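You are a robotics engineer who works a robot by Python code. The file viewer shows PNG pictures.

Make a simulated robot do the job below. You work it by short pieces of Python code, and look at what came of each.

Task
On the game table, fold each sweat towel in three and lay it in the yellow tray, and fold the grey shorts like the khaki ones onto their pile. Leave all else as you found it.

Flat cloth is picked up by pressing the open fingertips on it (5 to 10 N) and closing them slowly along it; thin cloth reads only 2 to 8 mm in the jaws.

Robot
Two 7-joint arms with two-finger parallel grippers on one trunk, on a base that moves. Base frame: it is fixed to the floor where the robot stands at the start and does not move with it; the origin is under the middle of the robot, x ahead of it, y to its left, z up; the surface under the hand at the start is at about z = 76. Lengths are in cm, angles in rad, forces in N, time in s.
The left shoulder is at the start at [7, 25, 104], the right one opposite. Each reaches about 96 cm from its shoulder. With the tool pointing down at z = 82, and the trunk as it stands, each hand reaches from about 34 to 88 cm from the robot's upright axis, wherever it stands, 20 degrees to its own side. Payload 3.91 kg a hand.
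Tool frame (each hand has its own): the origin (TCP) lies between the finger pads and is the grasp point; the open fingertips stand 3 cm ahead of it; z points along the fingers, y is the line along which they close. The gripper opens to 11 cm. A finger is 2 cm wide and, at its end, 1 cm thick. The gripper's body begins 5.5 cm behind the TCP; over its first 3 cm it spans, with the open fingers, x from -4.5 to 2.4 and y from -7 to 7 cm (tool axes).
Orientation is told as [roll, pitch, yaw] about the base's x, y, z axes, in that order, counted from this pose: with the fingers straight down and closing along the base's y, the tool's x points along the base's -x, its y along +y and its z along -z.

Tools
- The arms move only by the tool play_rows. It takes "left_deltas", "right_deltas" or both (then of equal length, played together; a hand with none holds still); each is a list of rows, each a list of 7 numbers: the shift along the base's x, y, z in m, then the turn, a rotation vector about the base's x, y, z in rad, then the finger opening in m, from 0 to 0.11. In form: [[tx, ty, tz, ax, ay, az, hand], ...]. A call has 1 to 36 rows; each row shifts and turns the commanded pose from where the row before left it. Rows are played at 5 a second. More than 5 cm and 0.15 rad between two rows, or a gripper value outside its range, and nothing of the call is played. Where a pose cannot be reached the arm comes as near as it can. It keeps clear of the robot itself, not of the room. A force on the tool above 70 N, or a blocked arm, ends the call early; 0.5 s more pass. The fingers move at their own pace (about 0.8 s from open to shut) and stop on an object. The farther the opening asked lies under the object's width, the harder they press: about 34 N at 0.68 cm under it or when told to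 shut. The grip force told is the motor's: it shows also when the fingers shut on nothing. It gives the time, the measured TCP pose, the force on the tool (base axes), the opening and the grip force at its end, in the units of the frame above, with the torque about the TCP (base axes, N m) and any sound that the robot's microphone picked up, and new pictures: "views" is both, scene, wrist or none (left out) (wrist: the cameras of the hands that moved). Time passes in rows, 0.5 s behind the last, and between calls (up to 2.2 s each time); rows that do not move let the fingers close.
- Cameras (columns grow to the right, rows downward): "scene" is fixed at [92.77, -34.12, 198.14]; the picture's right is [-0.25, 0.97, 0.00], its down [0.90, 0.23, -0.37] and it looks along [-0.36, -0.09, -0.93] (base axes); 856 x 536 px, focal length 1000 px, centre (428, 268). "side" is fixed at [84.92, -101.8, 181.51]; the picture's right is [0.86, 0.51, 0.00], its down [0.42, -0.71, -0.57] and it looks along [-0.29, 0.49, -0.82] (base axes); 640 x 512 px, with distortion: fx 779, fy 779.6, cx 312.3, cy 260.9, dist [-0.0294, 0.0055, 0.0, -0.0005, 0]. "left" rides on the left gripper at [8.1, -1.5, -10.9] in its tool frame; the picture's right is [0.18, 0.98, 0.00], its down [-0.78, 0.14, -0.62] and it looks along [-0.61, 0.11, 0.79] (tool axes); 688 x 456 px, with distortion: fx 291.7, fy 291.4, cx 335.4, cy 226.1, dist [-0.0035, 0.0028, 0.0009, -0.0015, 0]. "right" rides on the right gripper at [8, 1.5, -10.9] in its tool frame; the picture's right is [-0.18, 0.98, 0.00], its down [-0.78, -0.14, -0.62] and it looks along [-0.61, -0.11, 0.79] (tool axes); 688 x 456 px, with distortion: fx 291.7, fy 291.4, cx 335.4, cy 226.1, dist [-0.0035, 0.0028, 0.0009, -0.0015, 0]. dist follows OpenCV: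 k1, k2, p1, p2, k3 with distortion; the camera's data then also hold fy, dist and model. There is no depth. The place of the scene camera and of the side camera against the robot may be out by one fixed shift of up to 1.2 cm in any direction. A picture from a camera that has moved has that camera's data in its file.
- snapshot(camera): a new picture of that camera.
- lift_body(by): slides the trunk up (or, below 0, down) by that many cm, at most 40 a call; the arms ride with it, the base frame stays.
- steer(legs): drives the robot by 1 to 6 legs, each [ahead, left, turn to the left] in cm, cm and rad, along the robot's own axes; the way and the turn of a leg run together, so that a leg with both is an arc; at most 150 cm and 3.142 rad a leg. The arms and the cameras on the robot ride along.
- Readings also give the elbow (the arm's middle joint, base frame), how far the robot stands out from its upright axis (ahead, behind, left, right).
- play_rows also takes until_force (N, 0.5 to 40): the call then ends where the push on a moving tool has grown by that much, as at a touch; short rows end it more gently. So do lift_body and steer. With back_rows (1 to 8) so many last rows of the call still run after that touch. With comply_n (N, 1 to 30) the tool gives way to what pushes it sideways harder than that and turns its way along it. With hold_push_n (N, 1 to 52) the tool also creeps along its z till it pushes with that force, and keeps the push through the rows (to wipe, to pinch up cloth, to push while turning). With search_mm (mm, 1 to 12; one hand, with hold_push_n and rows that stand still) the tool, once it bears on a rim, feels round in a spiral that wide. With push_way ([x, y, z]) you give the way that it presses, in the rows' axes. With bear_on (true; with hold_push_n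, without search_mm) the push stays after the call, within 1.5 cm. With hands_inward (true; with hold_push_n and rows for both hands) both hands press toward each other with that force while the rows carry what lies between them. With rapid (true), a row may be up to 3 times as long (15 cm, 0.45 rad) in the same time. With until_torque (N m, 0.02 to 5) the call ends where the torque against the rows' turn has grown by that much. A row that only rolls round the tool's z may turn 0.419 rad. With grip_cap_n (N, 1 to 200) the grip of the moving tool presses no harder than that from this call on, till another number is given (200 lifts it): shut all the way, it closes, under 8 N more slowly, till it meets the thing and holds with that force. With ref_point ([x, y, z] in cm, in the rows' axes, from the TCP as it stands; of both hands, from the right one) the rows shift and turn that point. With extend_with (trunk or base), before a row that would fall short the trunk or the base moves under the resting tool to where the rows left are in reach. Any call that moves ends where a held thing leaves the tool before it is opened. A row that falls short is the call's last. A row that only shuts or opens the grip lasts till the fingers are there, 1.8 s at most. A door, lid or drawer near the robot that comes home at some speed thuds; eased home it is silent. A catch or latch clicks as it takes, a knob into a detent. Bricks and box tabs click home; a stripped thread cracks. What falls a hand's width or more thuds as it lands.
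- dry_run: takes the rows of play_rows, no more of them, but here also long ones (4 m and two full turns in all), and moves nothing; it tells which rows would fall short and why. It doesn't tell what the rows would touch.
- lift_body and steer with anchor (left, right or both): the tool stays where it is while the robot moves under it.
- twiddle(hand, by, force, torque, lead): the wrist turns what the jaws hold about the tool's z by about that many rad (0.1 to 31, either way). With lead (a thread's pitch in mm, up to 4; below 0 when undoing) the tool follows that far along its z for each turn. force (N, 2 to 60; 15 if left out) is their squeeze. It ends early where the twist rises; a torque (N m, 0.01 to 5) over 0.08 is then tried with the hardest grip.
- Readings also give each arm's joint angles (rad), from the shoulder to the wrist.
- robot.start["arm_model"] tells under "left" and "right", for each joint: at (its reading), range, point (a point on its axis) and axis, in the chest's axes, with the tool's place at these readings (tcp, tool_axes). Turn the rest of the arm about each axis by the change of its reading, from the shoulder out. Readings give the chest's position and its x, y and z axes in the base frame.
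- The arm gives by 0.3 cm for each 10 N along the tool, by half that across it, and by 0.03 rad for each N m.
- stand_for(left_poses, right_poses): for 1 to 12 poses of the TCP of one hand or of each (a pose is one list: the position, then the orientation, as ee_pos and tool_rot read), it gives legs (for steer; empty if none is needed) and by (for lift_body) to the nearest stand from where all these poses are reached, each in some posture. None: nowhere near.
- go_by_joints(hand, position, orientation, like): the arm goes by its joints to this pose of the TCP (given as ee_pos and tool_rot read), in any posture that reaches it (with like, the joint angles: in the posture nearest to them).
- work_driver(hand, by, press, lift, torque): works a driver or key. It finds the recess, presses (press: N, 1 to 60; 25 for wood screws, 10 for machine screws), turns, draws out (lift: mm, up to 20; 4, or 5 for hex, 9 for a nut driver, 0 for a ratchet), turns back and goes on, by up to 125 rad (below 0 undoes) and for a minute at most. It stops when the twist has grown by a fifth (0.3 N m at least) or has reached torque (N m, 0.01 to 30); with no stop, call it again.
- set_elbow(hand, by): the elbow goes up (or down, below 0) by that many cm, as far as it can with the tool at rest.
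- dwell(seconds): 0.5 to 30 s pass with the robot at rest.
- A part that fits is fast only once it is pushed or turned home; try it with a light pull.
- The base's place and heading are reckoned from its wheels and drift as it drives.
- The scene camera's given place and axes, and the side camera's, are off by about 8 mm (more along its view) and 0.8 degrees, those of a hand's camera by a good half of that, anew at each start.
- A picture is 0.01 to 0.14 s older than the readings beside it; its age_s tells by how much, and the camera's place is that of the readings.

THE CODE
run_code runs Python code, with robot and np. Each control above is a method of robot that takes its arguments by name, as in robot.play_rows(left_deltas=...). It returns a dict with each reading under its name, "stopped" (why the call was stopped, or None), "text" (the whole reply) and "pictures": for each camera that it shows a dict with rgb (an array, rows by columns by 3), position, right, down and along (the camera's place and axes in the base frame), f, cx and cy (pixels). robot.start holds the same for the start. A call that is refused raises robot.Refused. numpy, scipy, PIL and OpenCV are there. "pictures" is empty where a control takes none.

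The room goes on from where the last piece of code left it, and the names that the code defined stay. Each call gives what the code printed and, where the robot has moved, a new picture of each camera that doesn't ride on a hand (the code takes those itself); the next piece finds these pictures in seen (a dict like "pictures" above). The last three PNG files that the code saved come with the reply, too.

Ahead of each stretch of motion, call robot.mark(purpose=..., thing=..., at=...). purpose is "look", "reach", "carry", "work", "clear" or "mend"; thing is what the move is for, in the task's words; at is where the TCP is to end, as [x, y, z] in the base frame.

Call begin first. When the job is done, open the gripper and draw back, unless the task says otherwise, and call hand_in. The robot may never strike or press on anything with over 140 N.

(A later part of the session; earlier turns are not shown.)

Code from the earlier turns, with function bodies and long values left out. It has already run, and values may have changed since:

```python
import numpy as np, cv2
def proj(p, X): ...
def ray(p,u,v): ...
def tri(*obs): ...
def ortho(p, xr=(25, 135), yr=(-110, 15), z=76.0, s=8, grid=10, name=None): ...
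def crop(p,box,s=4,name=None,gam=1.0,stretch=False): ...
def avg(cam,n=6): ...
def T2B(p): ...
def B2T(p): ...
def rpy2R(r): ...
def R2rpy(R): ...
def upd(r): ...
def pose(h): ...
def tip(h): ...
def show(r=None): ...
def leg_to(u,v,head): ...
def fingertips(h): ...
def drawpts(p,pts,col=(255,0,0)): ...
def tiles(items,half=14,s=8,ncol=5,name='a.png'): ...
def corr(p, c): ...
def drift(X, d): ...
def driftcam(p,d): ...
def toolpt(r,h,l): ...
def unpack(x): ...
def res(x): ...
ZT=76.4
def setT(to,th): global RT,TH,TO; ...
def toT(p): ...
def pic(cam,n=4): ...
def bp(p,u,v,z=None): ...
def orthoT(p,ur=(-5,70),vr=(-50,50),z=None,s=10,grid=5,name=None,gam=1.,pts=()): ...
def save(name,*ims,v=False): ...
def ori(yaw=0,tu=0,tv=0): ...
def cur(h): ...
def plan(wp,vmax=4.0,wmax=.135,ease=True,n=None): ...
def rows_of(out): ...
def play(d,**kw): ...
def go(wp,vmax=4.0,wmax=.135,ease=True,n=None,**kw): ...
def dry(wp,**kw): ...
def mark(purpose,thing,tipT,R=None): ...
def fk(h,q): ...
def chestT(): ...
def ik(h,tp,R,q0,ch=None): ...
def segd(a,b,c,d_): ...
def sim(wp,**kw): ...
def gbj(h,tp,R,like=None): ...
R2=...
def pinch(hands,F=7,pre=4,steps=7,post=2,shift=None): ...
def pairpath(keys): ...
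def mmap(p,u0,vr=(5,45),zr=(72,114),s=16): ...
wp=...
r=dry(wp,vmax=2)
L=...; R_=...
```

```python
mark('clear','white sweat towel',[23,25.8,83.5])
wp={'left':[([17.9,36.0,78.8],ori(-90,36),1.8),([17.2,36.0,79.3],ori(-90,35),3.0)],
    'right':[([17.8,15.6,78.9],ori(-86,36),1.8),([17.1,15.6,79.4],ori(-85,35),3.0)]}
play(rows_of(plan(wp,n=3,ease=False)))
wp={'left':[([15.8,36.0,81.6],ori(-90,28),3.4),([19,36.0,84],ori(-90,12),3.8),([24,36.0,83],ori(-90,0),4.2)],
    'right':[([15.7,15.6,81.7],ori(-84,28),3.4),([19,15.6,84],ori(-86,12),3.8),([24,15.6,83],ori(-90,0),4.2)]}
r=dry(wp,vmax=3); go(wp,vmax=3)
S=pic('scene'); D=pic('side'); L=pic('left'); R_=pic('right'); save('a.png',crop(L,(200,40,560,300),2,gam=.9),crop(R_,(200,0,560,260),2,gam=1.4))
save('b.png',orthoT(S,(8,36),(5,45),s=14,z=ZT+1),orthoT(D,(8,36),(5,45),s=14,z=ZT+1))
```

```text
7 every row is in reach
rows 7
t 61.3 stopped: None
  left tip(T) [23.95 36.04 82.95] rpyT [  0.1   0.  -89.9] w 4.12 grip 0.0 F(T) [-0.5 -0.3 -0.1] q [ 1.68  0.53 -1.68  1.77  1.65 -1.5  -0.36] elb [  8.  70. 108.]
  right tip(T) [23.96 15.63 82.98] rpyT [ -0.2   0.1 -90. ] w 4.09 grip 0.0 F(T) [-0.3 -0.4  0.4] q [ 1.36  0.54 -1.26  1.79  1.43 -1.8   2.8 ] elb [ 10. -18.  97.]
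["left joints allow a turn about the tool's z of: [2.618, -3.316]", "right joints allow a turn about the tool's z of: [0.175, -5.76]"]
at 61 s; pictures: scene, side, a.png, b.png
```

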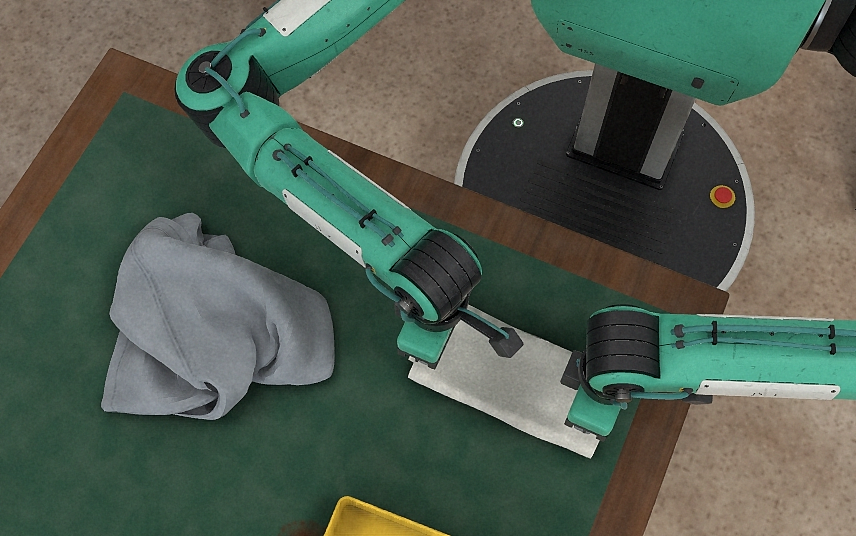

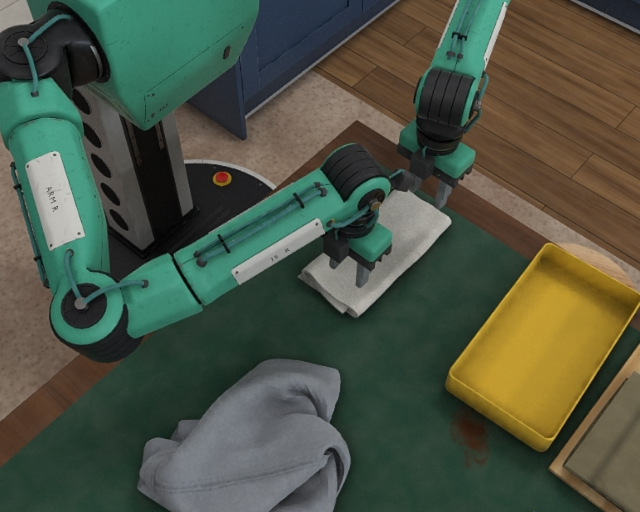

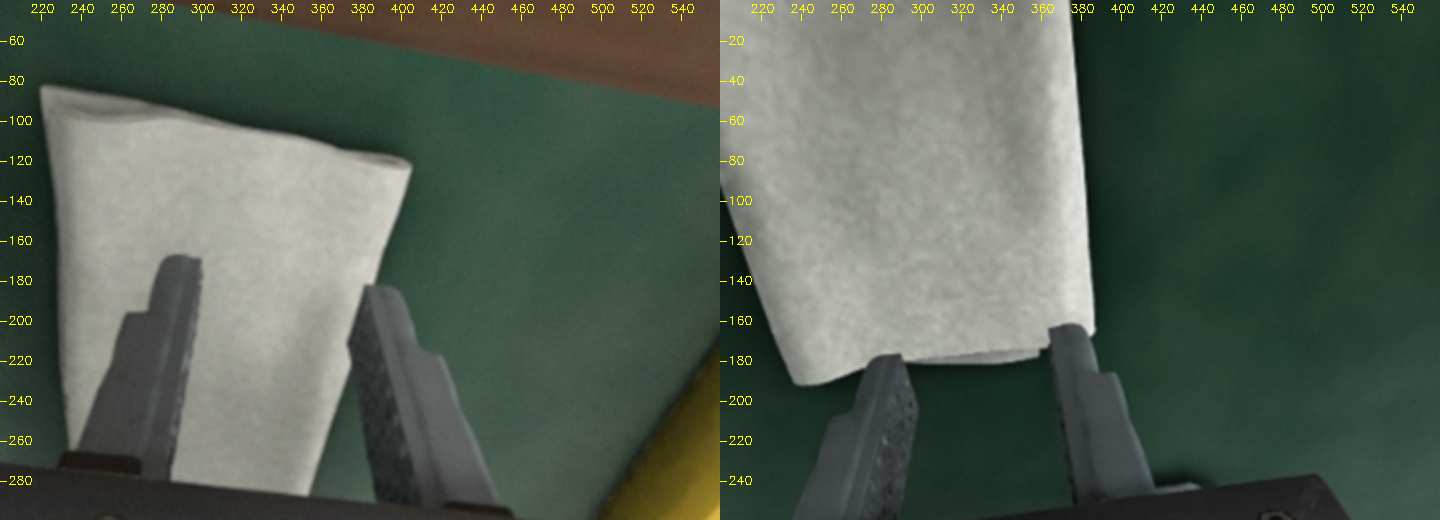

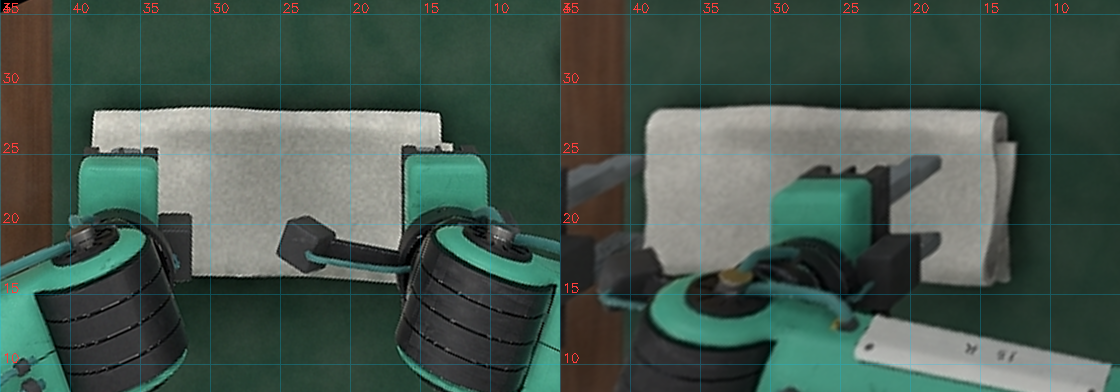

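```python
wp={'left':[([26.0,36.1,80],ori(-90,-7),5.2),([26.3,36.1,77.3],ori(-90,-8),5.2)],
    'right':[([25.9,15.5,80],ori(-90,-7),5.2),([26.2,15.5,77.3],ori(-90,-8),5.2)]}
mark('reach','white sweat towel',[26.3,25.8,77]); go(wp,vmax=2)
pinch(['left','right'],F=5,pre=5,steps=11,post=1,shift={'left':[-2.0,-.15,0],'right':[-2.0,.15,0]})
L=pic('left'); R_=pic('right'); save('a.png',crop(L,(230,80,470,280),3,gam=.9),crop(R_,(230,80,470,280),3,gam=1.3))
D=pic('side'); crop(D,(290,230,400,330),7,'b.png')
```

```text
rows 5
t 62.8 stopped: None
  left tip(T) [26.3  36.07 77.32] rpyT [ -8.1  -0.2 -90. ] w 5.25 grip 0.0 F(T) [-0.1 -0.1 -0.1] q [ 1.6   0.46 -1.72  1.57  1.72 -1.49 -0.51] elb [ 10.  67. 105.]
  right tip(T) [26.24 15.45 77.3 ] rpyT [ -8.   -0.1 -90. ] w 5.18 grip 0.0 F(T) [-0.5 -0.4  0. ] q [ 1.3   0.49 -1.3   1.61  1.45 -1.78  2.68] elb [ 10. -16.  95.]
["left joints allow a turn about the tool's z of: [2.443, -3.491]", "right joints allow a turn about the tool's z of: [0.349, -5.585]"]
t 66.5 stopped: None
  left tip(T) [24.4  35.92 76.95] rpyT [ -7.7   0.  -89.9] w 1.02 grip 31.5 F(T) [ 2.7 -1.   4.3] q [ 1.59  0.48 -1.72  1.64  1.7  -1.48 -0.45] elb [  9.  68. 104.]
  right tip(T) [24.24 15.66 76.97] rpyT [ -8.    0.1 -89.9] w 0.82 grip 21.0 F(T) [2.4 0.7 4.8] q [ 1.27  0.51 -1.29  1.67  1.45 -1.78  2.72] elb [  9. -17.  94.]
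[]
at 67 s; pictures: scene, side, a.png, b.png
```

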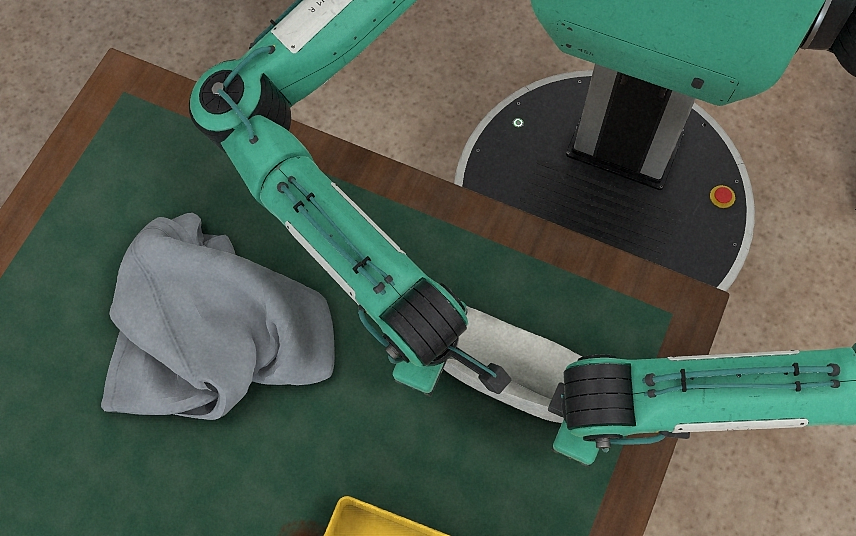

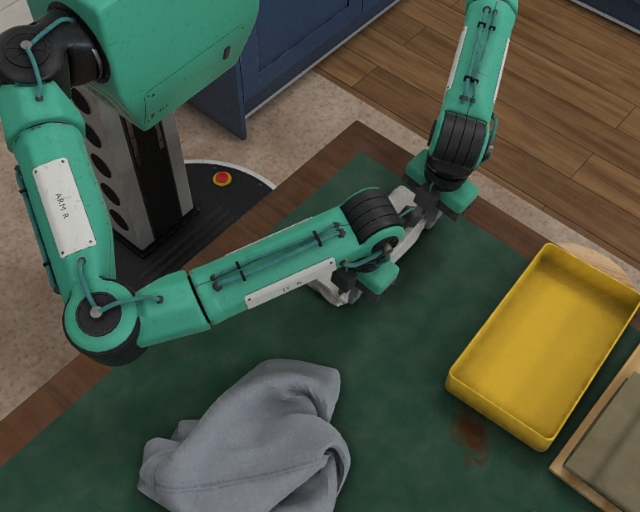

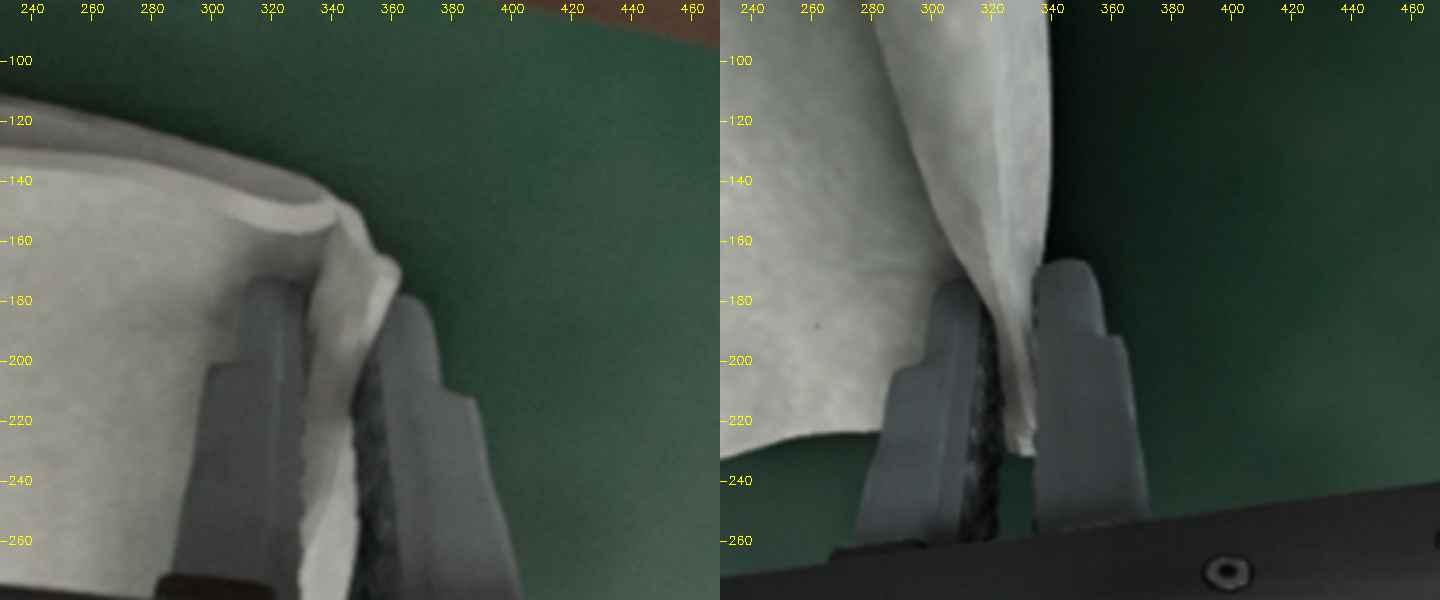

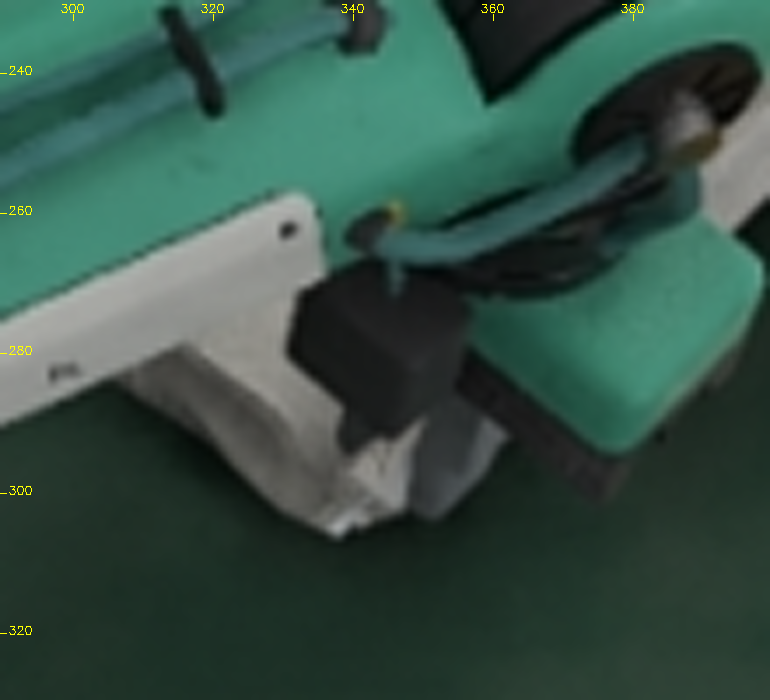

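```python
wp=pairpath([(25,25.8,81,-90,20.2,-90,-90,-5,-5),(30,26.3,89.5,-89,20.2,-89,-89,3,3),(42,27.6,92.5,-88,20.2,-88,-88,17,17),(54,28.5,91,-87,20.2,-87,-87,30,30)])
r=dry(wp,vmax=3); sim(wp,vmax=3)
if 'short' not in r['text']:
    mark('carry','white sweat towel',[50,28.5,79]); go(wp,vmax=3)
    L=pic('left'); R_=pic('right'); save('a.png',L,R_,v=True); D=pic('side'); crop(D,(420,160,640,460),4,'b.png')
```

```text
15 every row is in reach
2  l e0.0 q[ 1.6  0.5 -1.7  1.6  1.7 -1.5 -0.4] elb[  9.  68. 106.] r e0.0 q[ 1.3  0.5 -1.3  1.7  1.5 -1.8  2.7] elb[ 10. -17.  96.] gap 11.2
5  l e0.0 q[ 1.8  0.5 -1.7  1.6  1.7 -1.6 -0.5] elb[  9.  68. 110.] r e0.0 q[ 1.5  0.5 -1.2  1.6  1.4 -1.8  2.7] elb[ 11. -15. 101.] gap 11.2
8  l e0.0 q[ 1.8  0.4 -1.7  1.4  1.6 -1.5 -0.6] elb[ 10.  67. 112.] r e0.0 q[ 1.5  0.4 -1.3  1.4  1.3 -1.8  2.5] elb[ 13. -12. 103.] gap 11.2
11  l e0.0 q[ 1.8  0.4 -1.7  1.2  1.5 -1.4 -0.7] elb[ 11.  64. 111.] r e0.0 q[ 1.6  0.3 -1.3  1.2  1.2 -1.6  2.4] elb[ 14.  -9. 104.] gap 11.2
14  l e0.0 q[ 1.7  0.3 -1.7  1.   1.4 -1.2 -0.8] elb[ 12.  60. 110.] r e0.0 q[ 1.6  0.2 -1.3  0.9  1.1 -1.4  2.3] elb[ 15.  -5. 104.] gap 11.2
15  l e0.0 q[ 1.7  0.3 -1.7  1.   1.4 -1.2 -0.8] elb[ 12.  60. 109.] r e0.0 q[ 1.6  0.2 -1.3  0.9  1.1 -1.3  2.2] elb[ 15.  -4. 104.] gap 11.2
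rows 15
t 70.0 stopped: None
  left tip(T) [53.4  38.63 90.78] rpyT [ 29.7  -1.3 -87.5] w 0.92 grip 28.5 F(T) [-0.2  0.1 -0.7] q [ 1.71  0.28 -1.67  0.99  1.37 -1.2  -0.78] elb [ 12.  60. 109.]
  right tip(T) [54.43 18.41 90.79] rpyT [ 29.7  -1.7 -87.6] w 0.79 grip 19.6 F(T) [-0.   0.7 -0.5] q [ 1.56  0.19 -1.33  0.91  1.06 -1.36  2.26] elb [ 14.  -4. 104.]
["left joints allow a turn about the tool's z of: [2.094, -3.84]", "right joints allow a turn about the tool's z of: [0.873, -5.236]"]
at 71 s; pictures: scene, side, a.png, b.png
```

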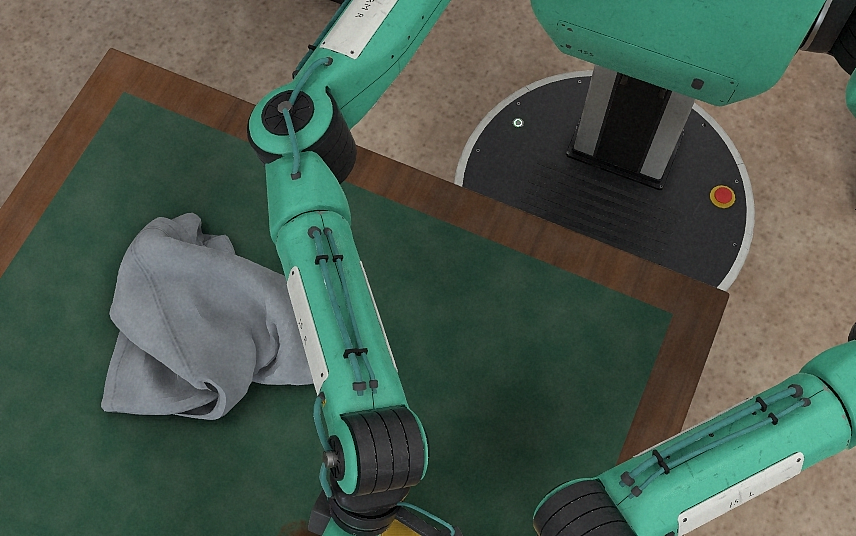

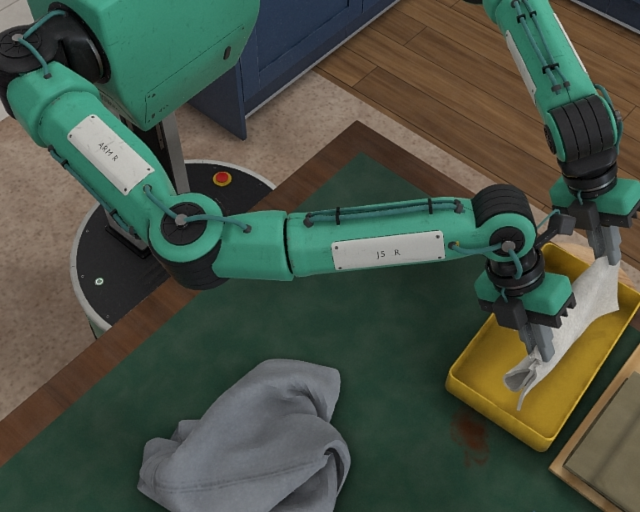

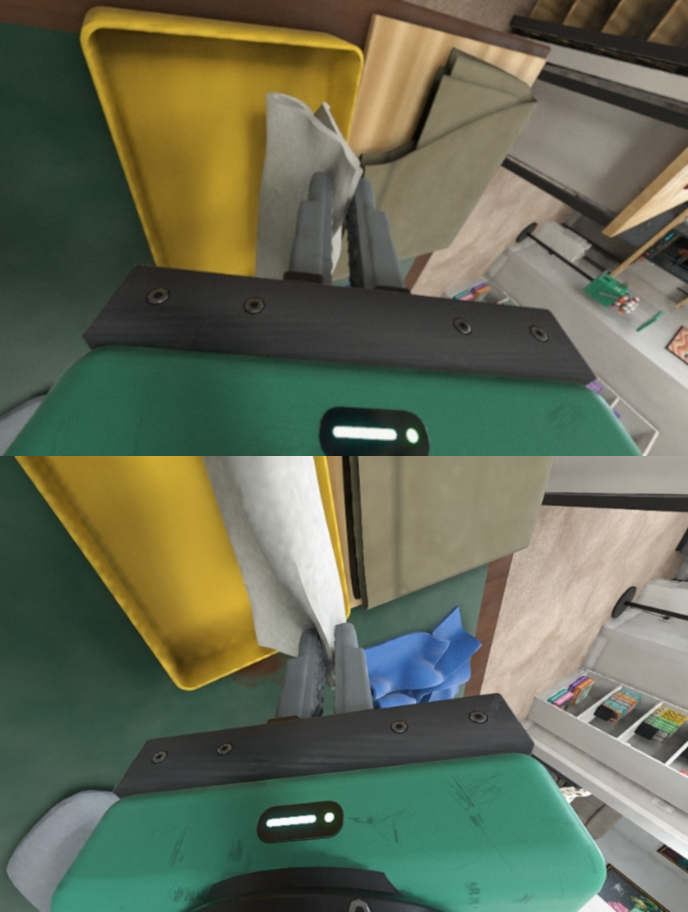

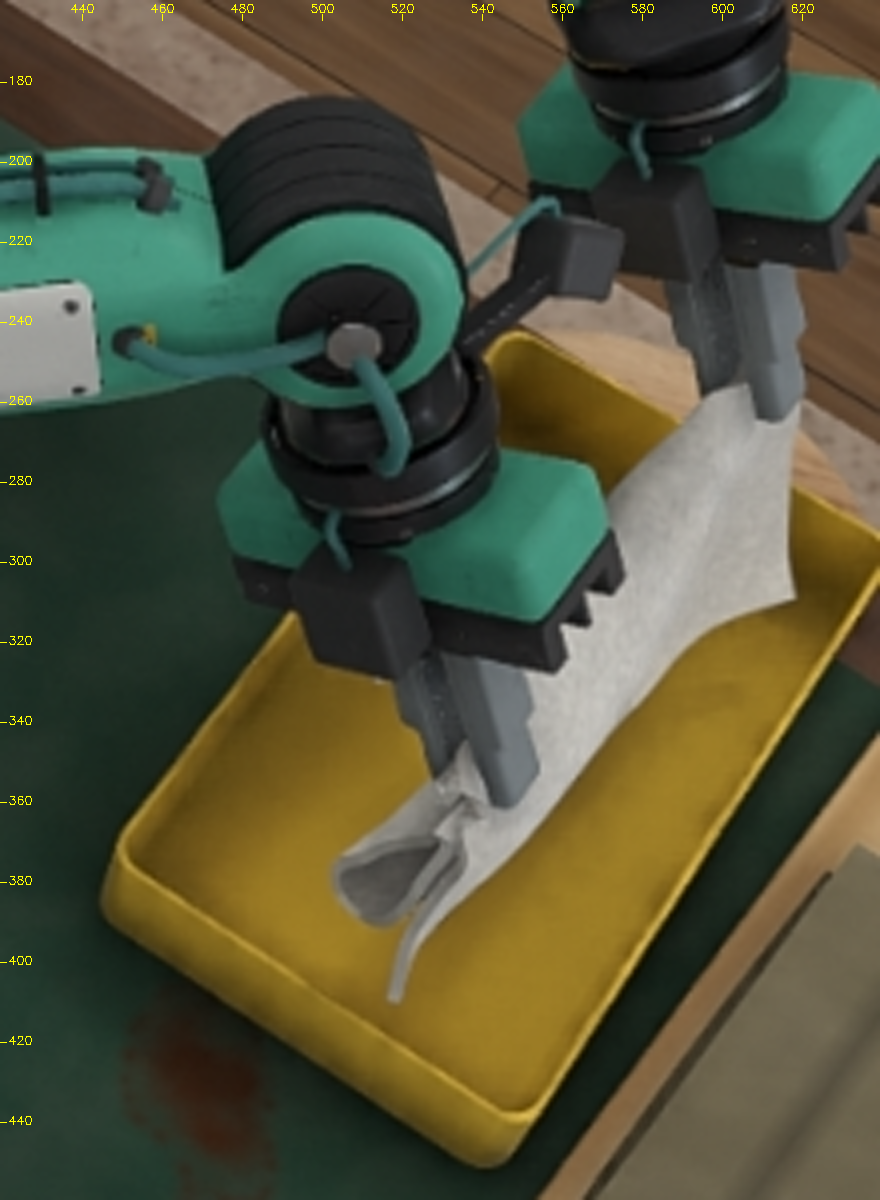

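```python
Lk1,Rk1=pic('left',8),pic('right',8)
print(tri((D,617.5,310),(L,326,103)), bp(D,518,410,82))
wp=pairpath([(57,28.5,86.3,-87,20.2,-87,-87,30,30),(56.2,28.5,84,-87,20.2,-87,-87,30,30),(53,28.4,81.2,-87,20.2,-87,-87,34,34),(49.7,28.3,79.2,-87,20.2,-87,-87,38,38)])
r=dry(wp,vmax=1.8)
if 'short' not in r['text']:
    go(wp,vmax=1.8)
    L=pic('left'); R_=pic('right'); save('a.png',L,R_,v=True); D=pic('side'); crop(D,(420,200,640,460),4,'b.png')
```

```text
(array([58.17532569, 39.9012547 , 79.4081405 ]), [np.float64(0.22245970482700045), np.float64(0.22245970482700433)]) [55.75881422 14.42911848 82.        ]
11 every row is in reach
rows 11
t 74.2 stopped: None
  left tip(T) [49.16 38.33 79.2 ] rpyT [ 37.6  -1.8 -87.5] w 0.92 grip 28.7 F(T) [ 0.2  0.2 -0.3] q [ 1.6   0.4  -1.8   1.32  1.04 -1.   -0.39] elb [ 11.  65. 104.]
  right tip(T) [50.25 18.2  79.35] rpyT [ 38.2  -1.5 -87.5] w 0.79 grip 19.2 F(T) [-0.4  1.2 -1. ] q [ 1.37  0.35 -1.43  1.27  0.81 -1.2   2.55] elb [ 12. -10.  97.]
["left joints allow a turn about the tool's z of: [2.793, -4.363]", "right joints allow a turn about the tool's z of: [1.222, -5.76]"]
at 74 s; pictures: scene, side, a.png, b.png
```

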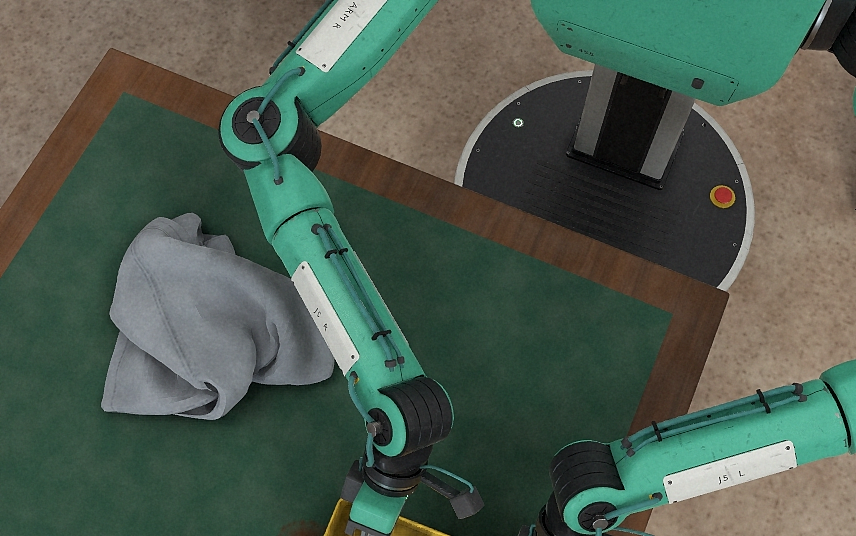

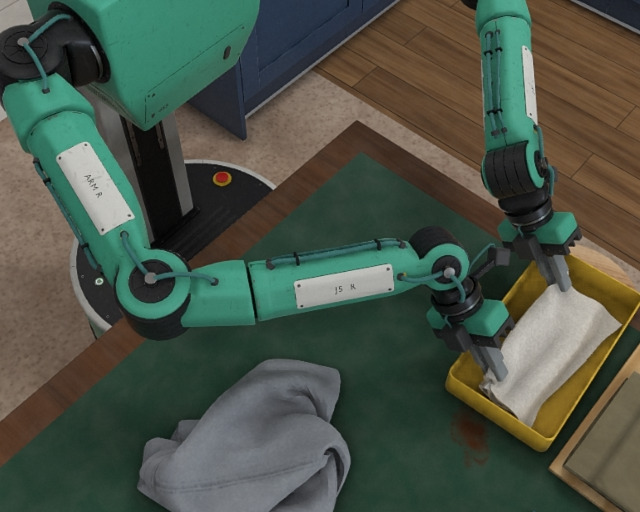

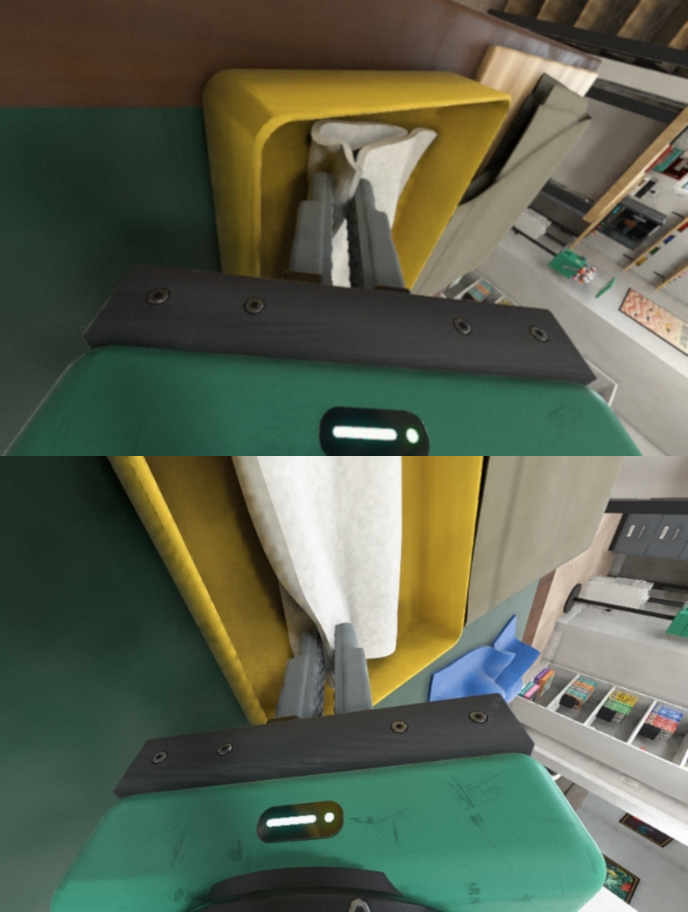

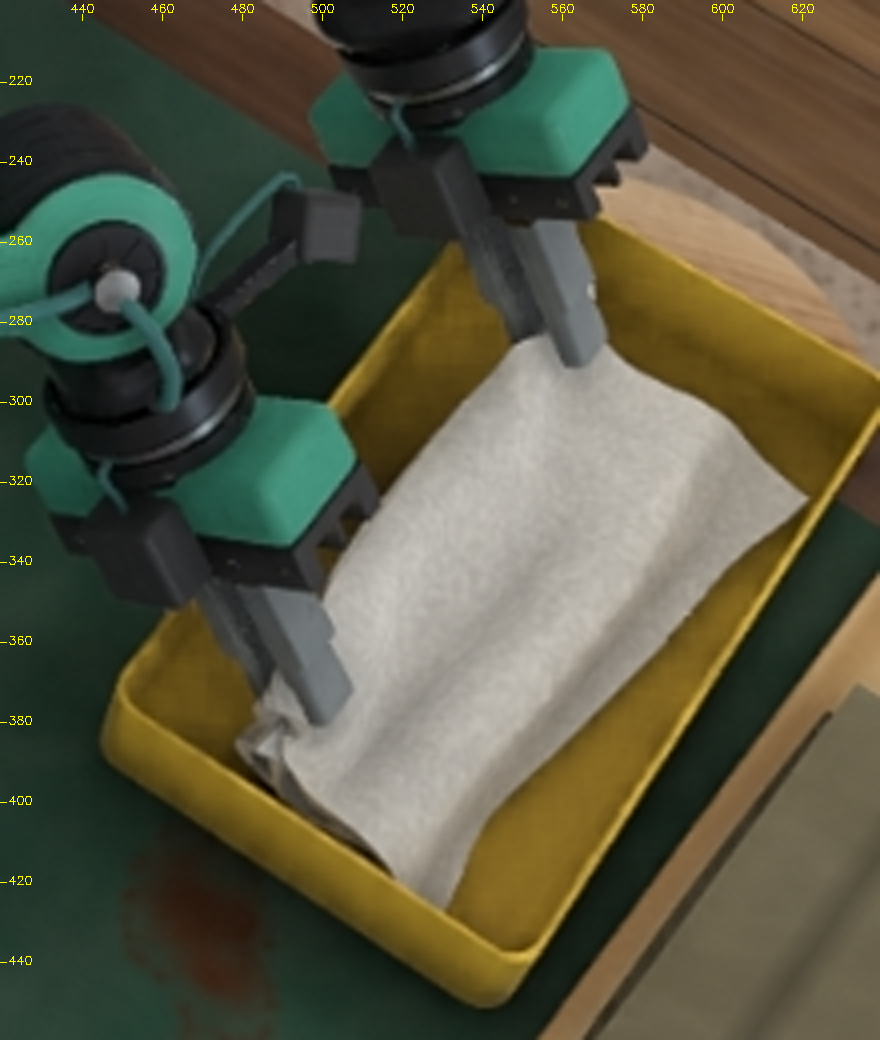

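```python
mark('clear','white sweat towel',[46,28.3,90])
def both(keys,span,ang,cv):
    wp={'left':[],'right':[]}
    for cu,z,t,w in keys:
        e=np.array([np.cos(np.radians(ang)),np.sin(np.radians(ang)),0])*span/2; c=np.array([cu,cv,z])
        wp['left'].append((c-e,ori(ang,t),w)); wp['right'].append((c+e,ori(ang,t),w))
    return wp
play(rows_of(plan(both([(49.4,79.4,37,1.7),(48.9,80,35,2.4)],20.2,-87,28.3),n=3,ease=False)))
go(both([(47.3,82.8,32,2.6),(45.5,87,28,3),(44,92,24,3.5)],20.2,-87,28.3),vmax=3)
L=pic('left'); R_=pic('right'); save('a.png',L,R_,v=True); D=pic('side'); crop(D,(420,200,640,460),4,'b.png')
```

```text
rows 6
t 77.0 stopped: None
  left tip(T) [43.57 38.35 91.93] rpyT [ 24.2  -1.3 -87.5] w 3.53 grip 0.1 F(T) [-0.   0.2 -0.2] q [ 1.79  0.43 -1.69  1.37  1.43 -1.32 -0.58] elb [  9.  66. 112.]
  right tip(T) [44.54 18.19 92.05] rpyT [ 24.1  -1.1 -87.2] w 3.53 grip 0.0 F(T) [-0.3  0.6 -0.2] q [ 1.56  0.35 -1.32  1.31  1.15 -1.56  2.46] elb [ 13. -11. 104.]
["left joints allow a turn about the tool's z of: [2.269, -3.665]", "right joints allow a turn about the tool's z of: [0.524, -5.411]"]
at 77 s; pictures: scene, side, a.png, b.png
```

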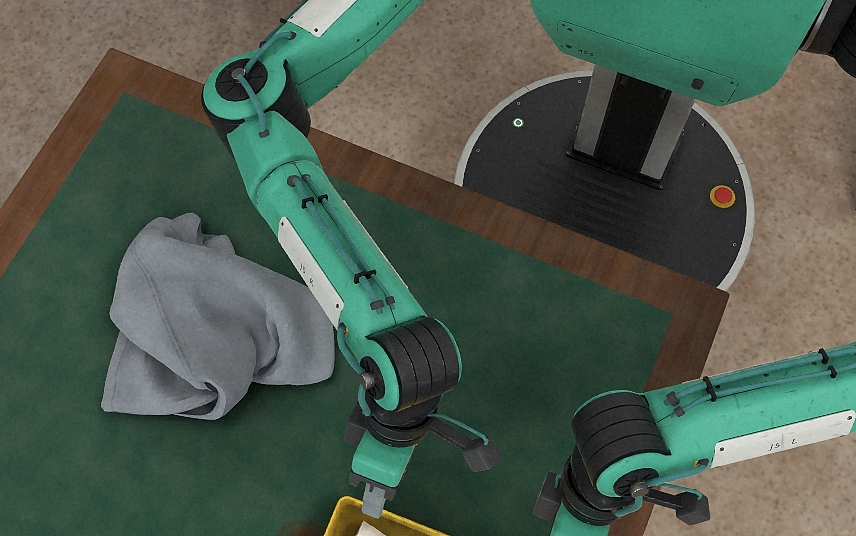

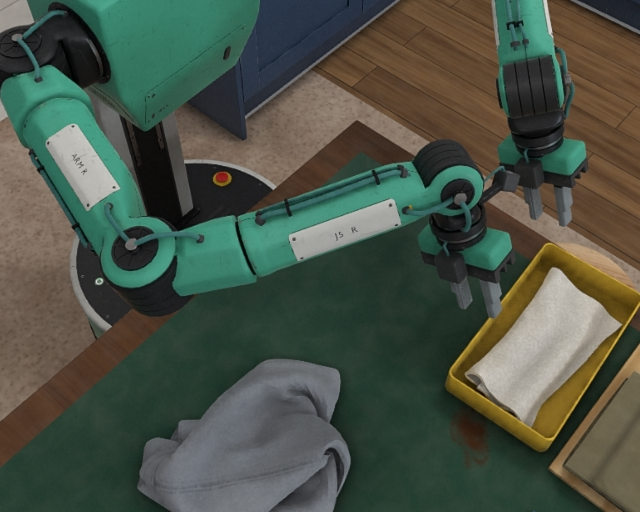

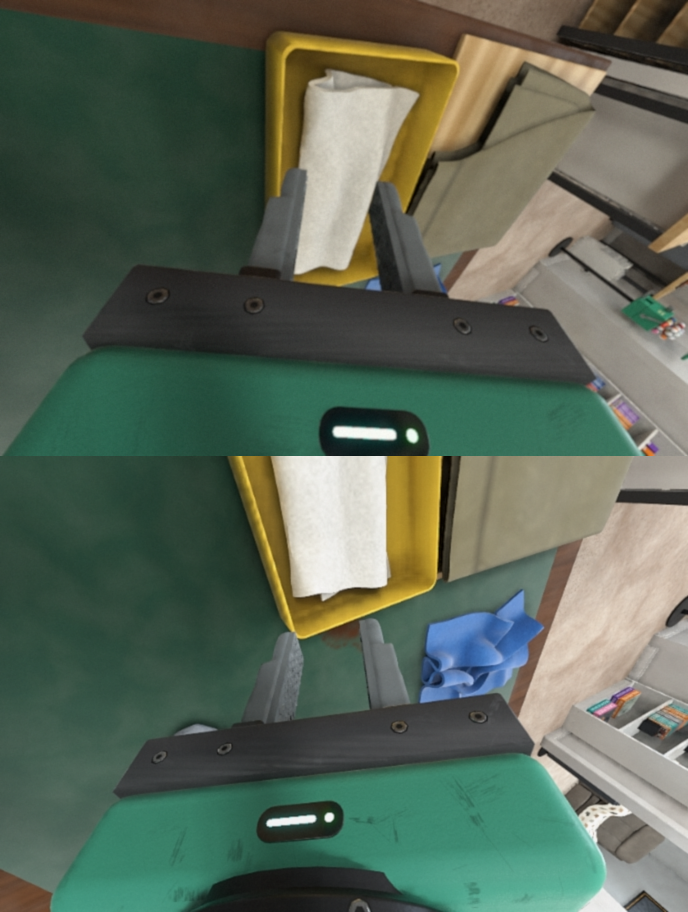

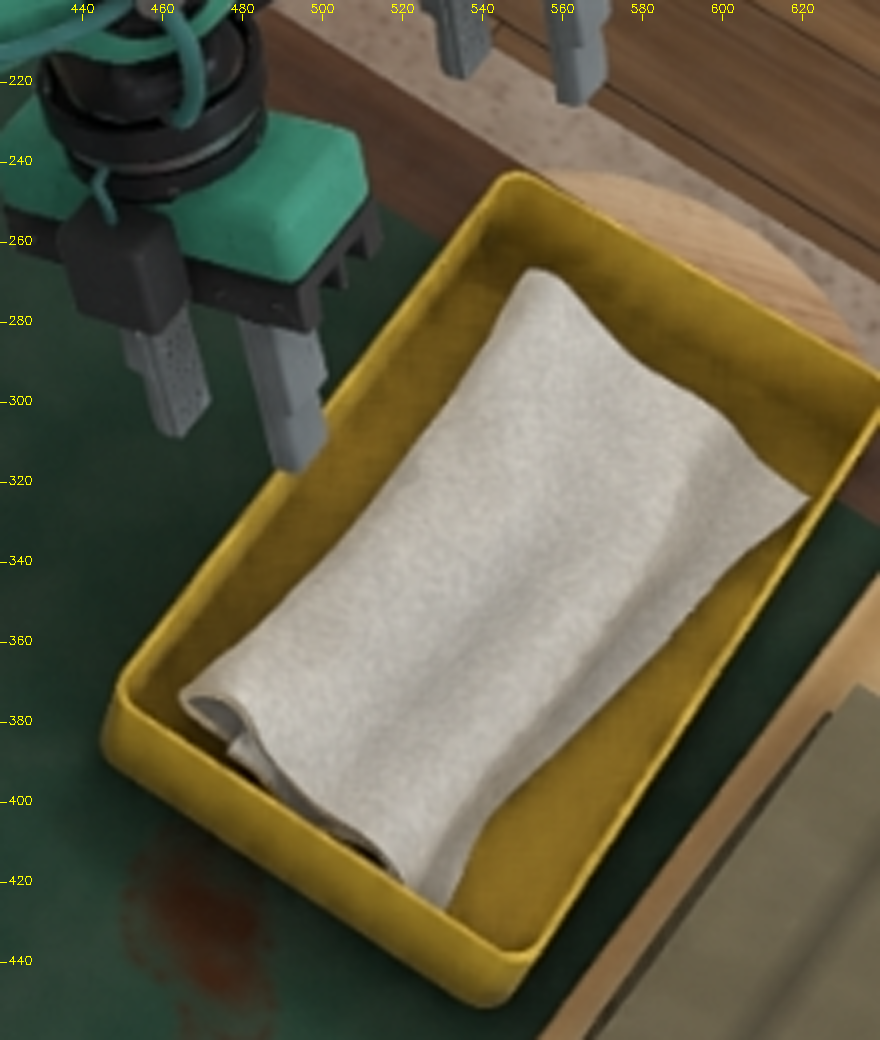

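```python
Lk2,Rk2=pic('left',8),pic('right',8); D=pic('side',8)
save('a.png',crop(Lk2,(280,50,430,200),4,gam=1.2),crop(Rk2,(260,20,410,170),4,gam=1.8))
save('b.png',orthoT(Lk2,(40,98),(8,50),s=12,z=78.5),orthoT(Lk1,(40,98),(8,50),s=12,z=80),orthoT(Rk1,(40,98),(8,50),s=12,z=80))
crop(Lk1,(345,5,560,265),4.5,'c.png',gam=.8)
```

```text
at 77 s; pictures: a.png, b.png, c.png
```

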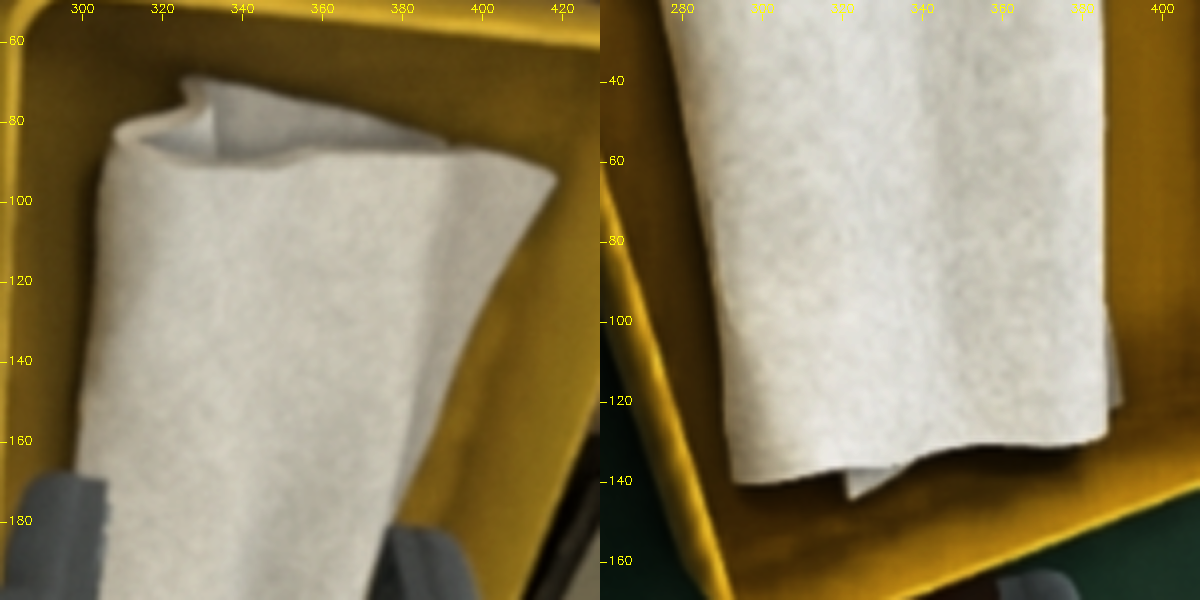

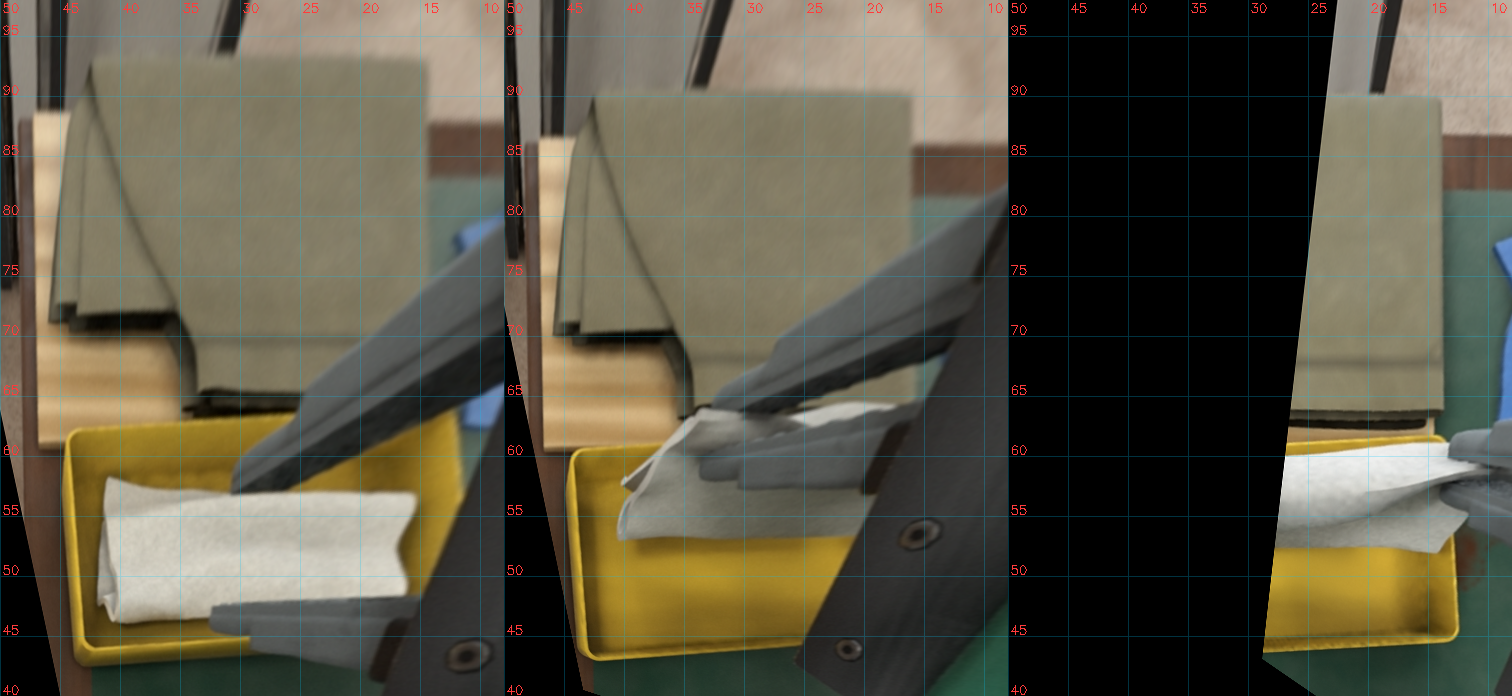

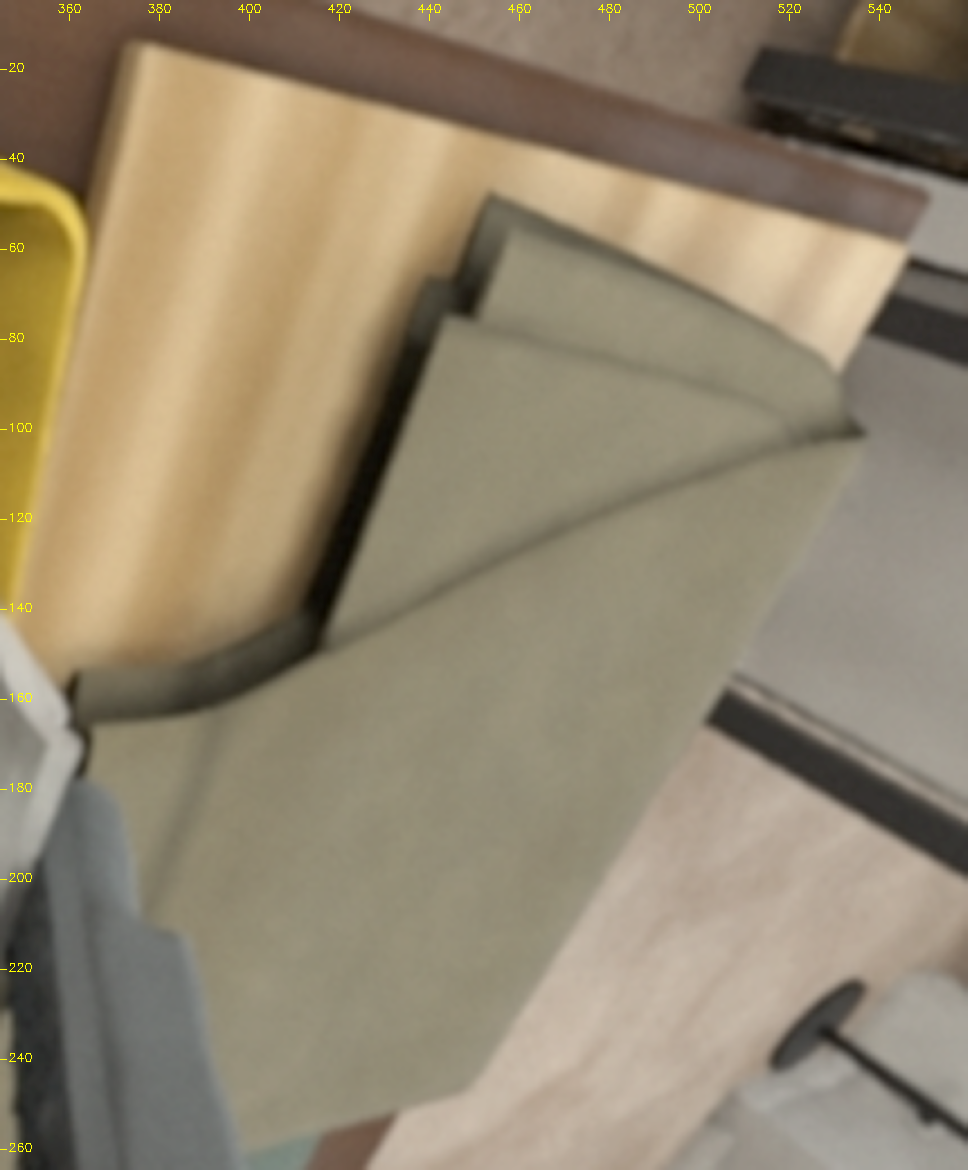

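```python
def zncc_h(p1,p2,uv,zs,half=1.5):
    g=np.linspace(-half,half,25); U,V=np.meshgrid(g,g); best=[]
    for z in zs:
        Xp=np.stack([uv[0]+U,uv[1]+V,np.full_like(U,z)],-1); v=[]
        for p in(p1,p2):
            q=proj(p,Xp).astype(np.float32); a=cv2.remap(p['rgb'].mean(2).astype(np.float32),q[...,0],q[...,1],cv2.INTER_LINEAR); a=a-cv2.GaussianBlur(a,(0,0),5); v.append(a/(np.linalg.norm(a)+1e-6))
        best.append((v[0]*v[1]).sum())
    i=int(np.argmax(best)); return round(float(zs[i]),1),round(float(best[i]),2)
print('near right',tri((Rk2,293,140),(D,466,374)))
print('far right top',tri((Rk2,385,129),(D,517,416)))
print('inner hem',tri((Rk2,322,144),(D,476.5,387)))
print('far left corner',tri((Lk2,418.5,94),(D,621.5,324)))
print('near left',tri((Lk2,309,83),(D,553,267)))
print('left hump',tri((Lk2,391,87),(D,599,303)))
print('khaki far right',tri((Rk1,527,91),(R2,401.5,226.5),(Lk1,447,248)))
print('khaki waist right',tri((Rk1,368,152),(R2,401.5,165)))
print('khaki far left',tri((Lk1,536.5,101),(Lk2,594,110)))
print('khaki hem',tri((Lk1,443,75),(R2,537,165)))
save('a.png',crop(D,(455,355,545,440),7),crop(Rk1,(330,100,420,185),7))
orthoT(Rk2,(55,95),(-20,20),s=20,name='b.png')
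```

```text
near right (array([46.2483301 , 16.24490131, 77.80000479]), [np.float64(0.24429795523486778), np.float64(0.24429795523486478)])
far right top (array([55.87859023, 15.04936292, 79.05174116]), [np.float64(0.03430673140009526), np.float64(0.03430673140009509)])
inner hem (array([48.83796157, 15.23249927, 78.48683055]), [np.float64(0.1191259959965862), np.float64(0.11912599599657493)])
far left corner (array([59.7512819 , 40.40792047, 76.40772444]), [np.float64(0.31680734653102427), np.float64(0.3168073465310161)])
near left (array([46.2137578 , 40.64390486, 78.69328355]), [np.float64(0.04260254570390289), np.float64(0.04260254570391833)])
left hump (array([55.24595331, 40.85266753, 77.25355263]), [np.float64(0.32562843725471813), np.float64(0.32562843725471835)])
khaki far right (array([92.34047969, 13.71981391, 78.77900086]), [np.float64(0.6839839577378192), np.float64(0.3876803167929596), np.float64(0.39228900610042944)])
khaki waist right (array([64.74233613, 13.17154951, 78.95954811]), [np.float64(0.1054201754982768), np.float64(0.10542017549827876)])
khaki far left (array([95.55065889, 42.19021311, 77.16767355]), [np.float64(0.07711505728879615), np.float64(0.07711505728879536)])
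khaki hem (array([73.40031995, 43.23663722, 77.80405721]), [np.float64(0.40690850898220715), np.float64(0.40690850898220926)])
at 77 s; pictures: a.png, b.png
```

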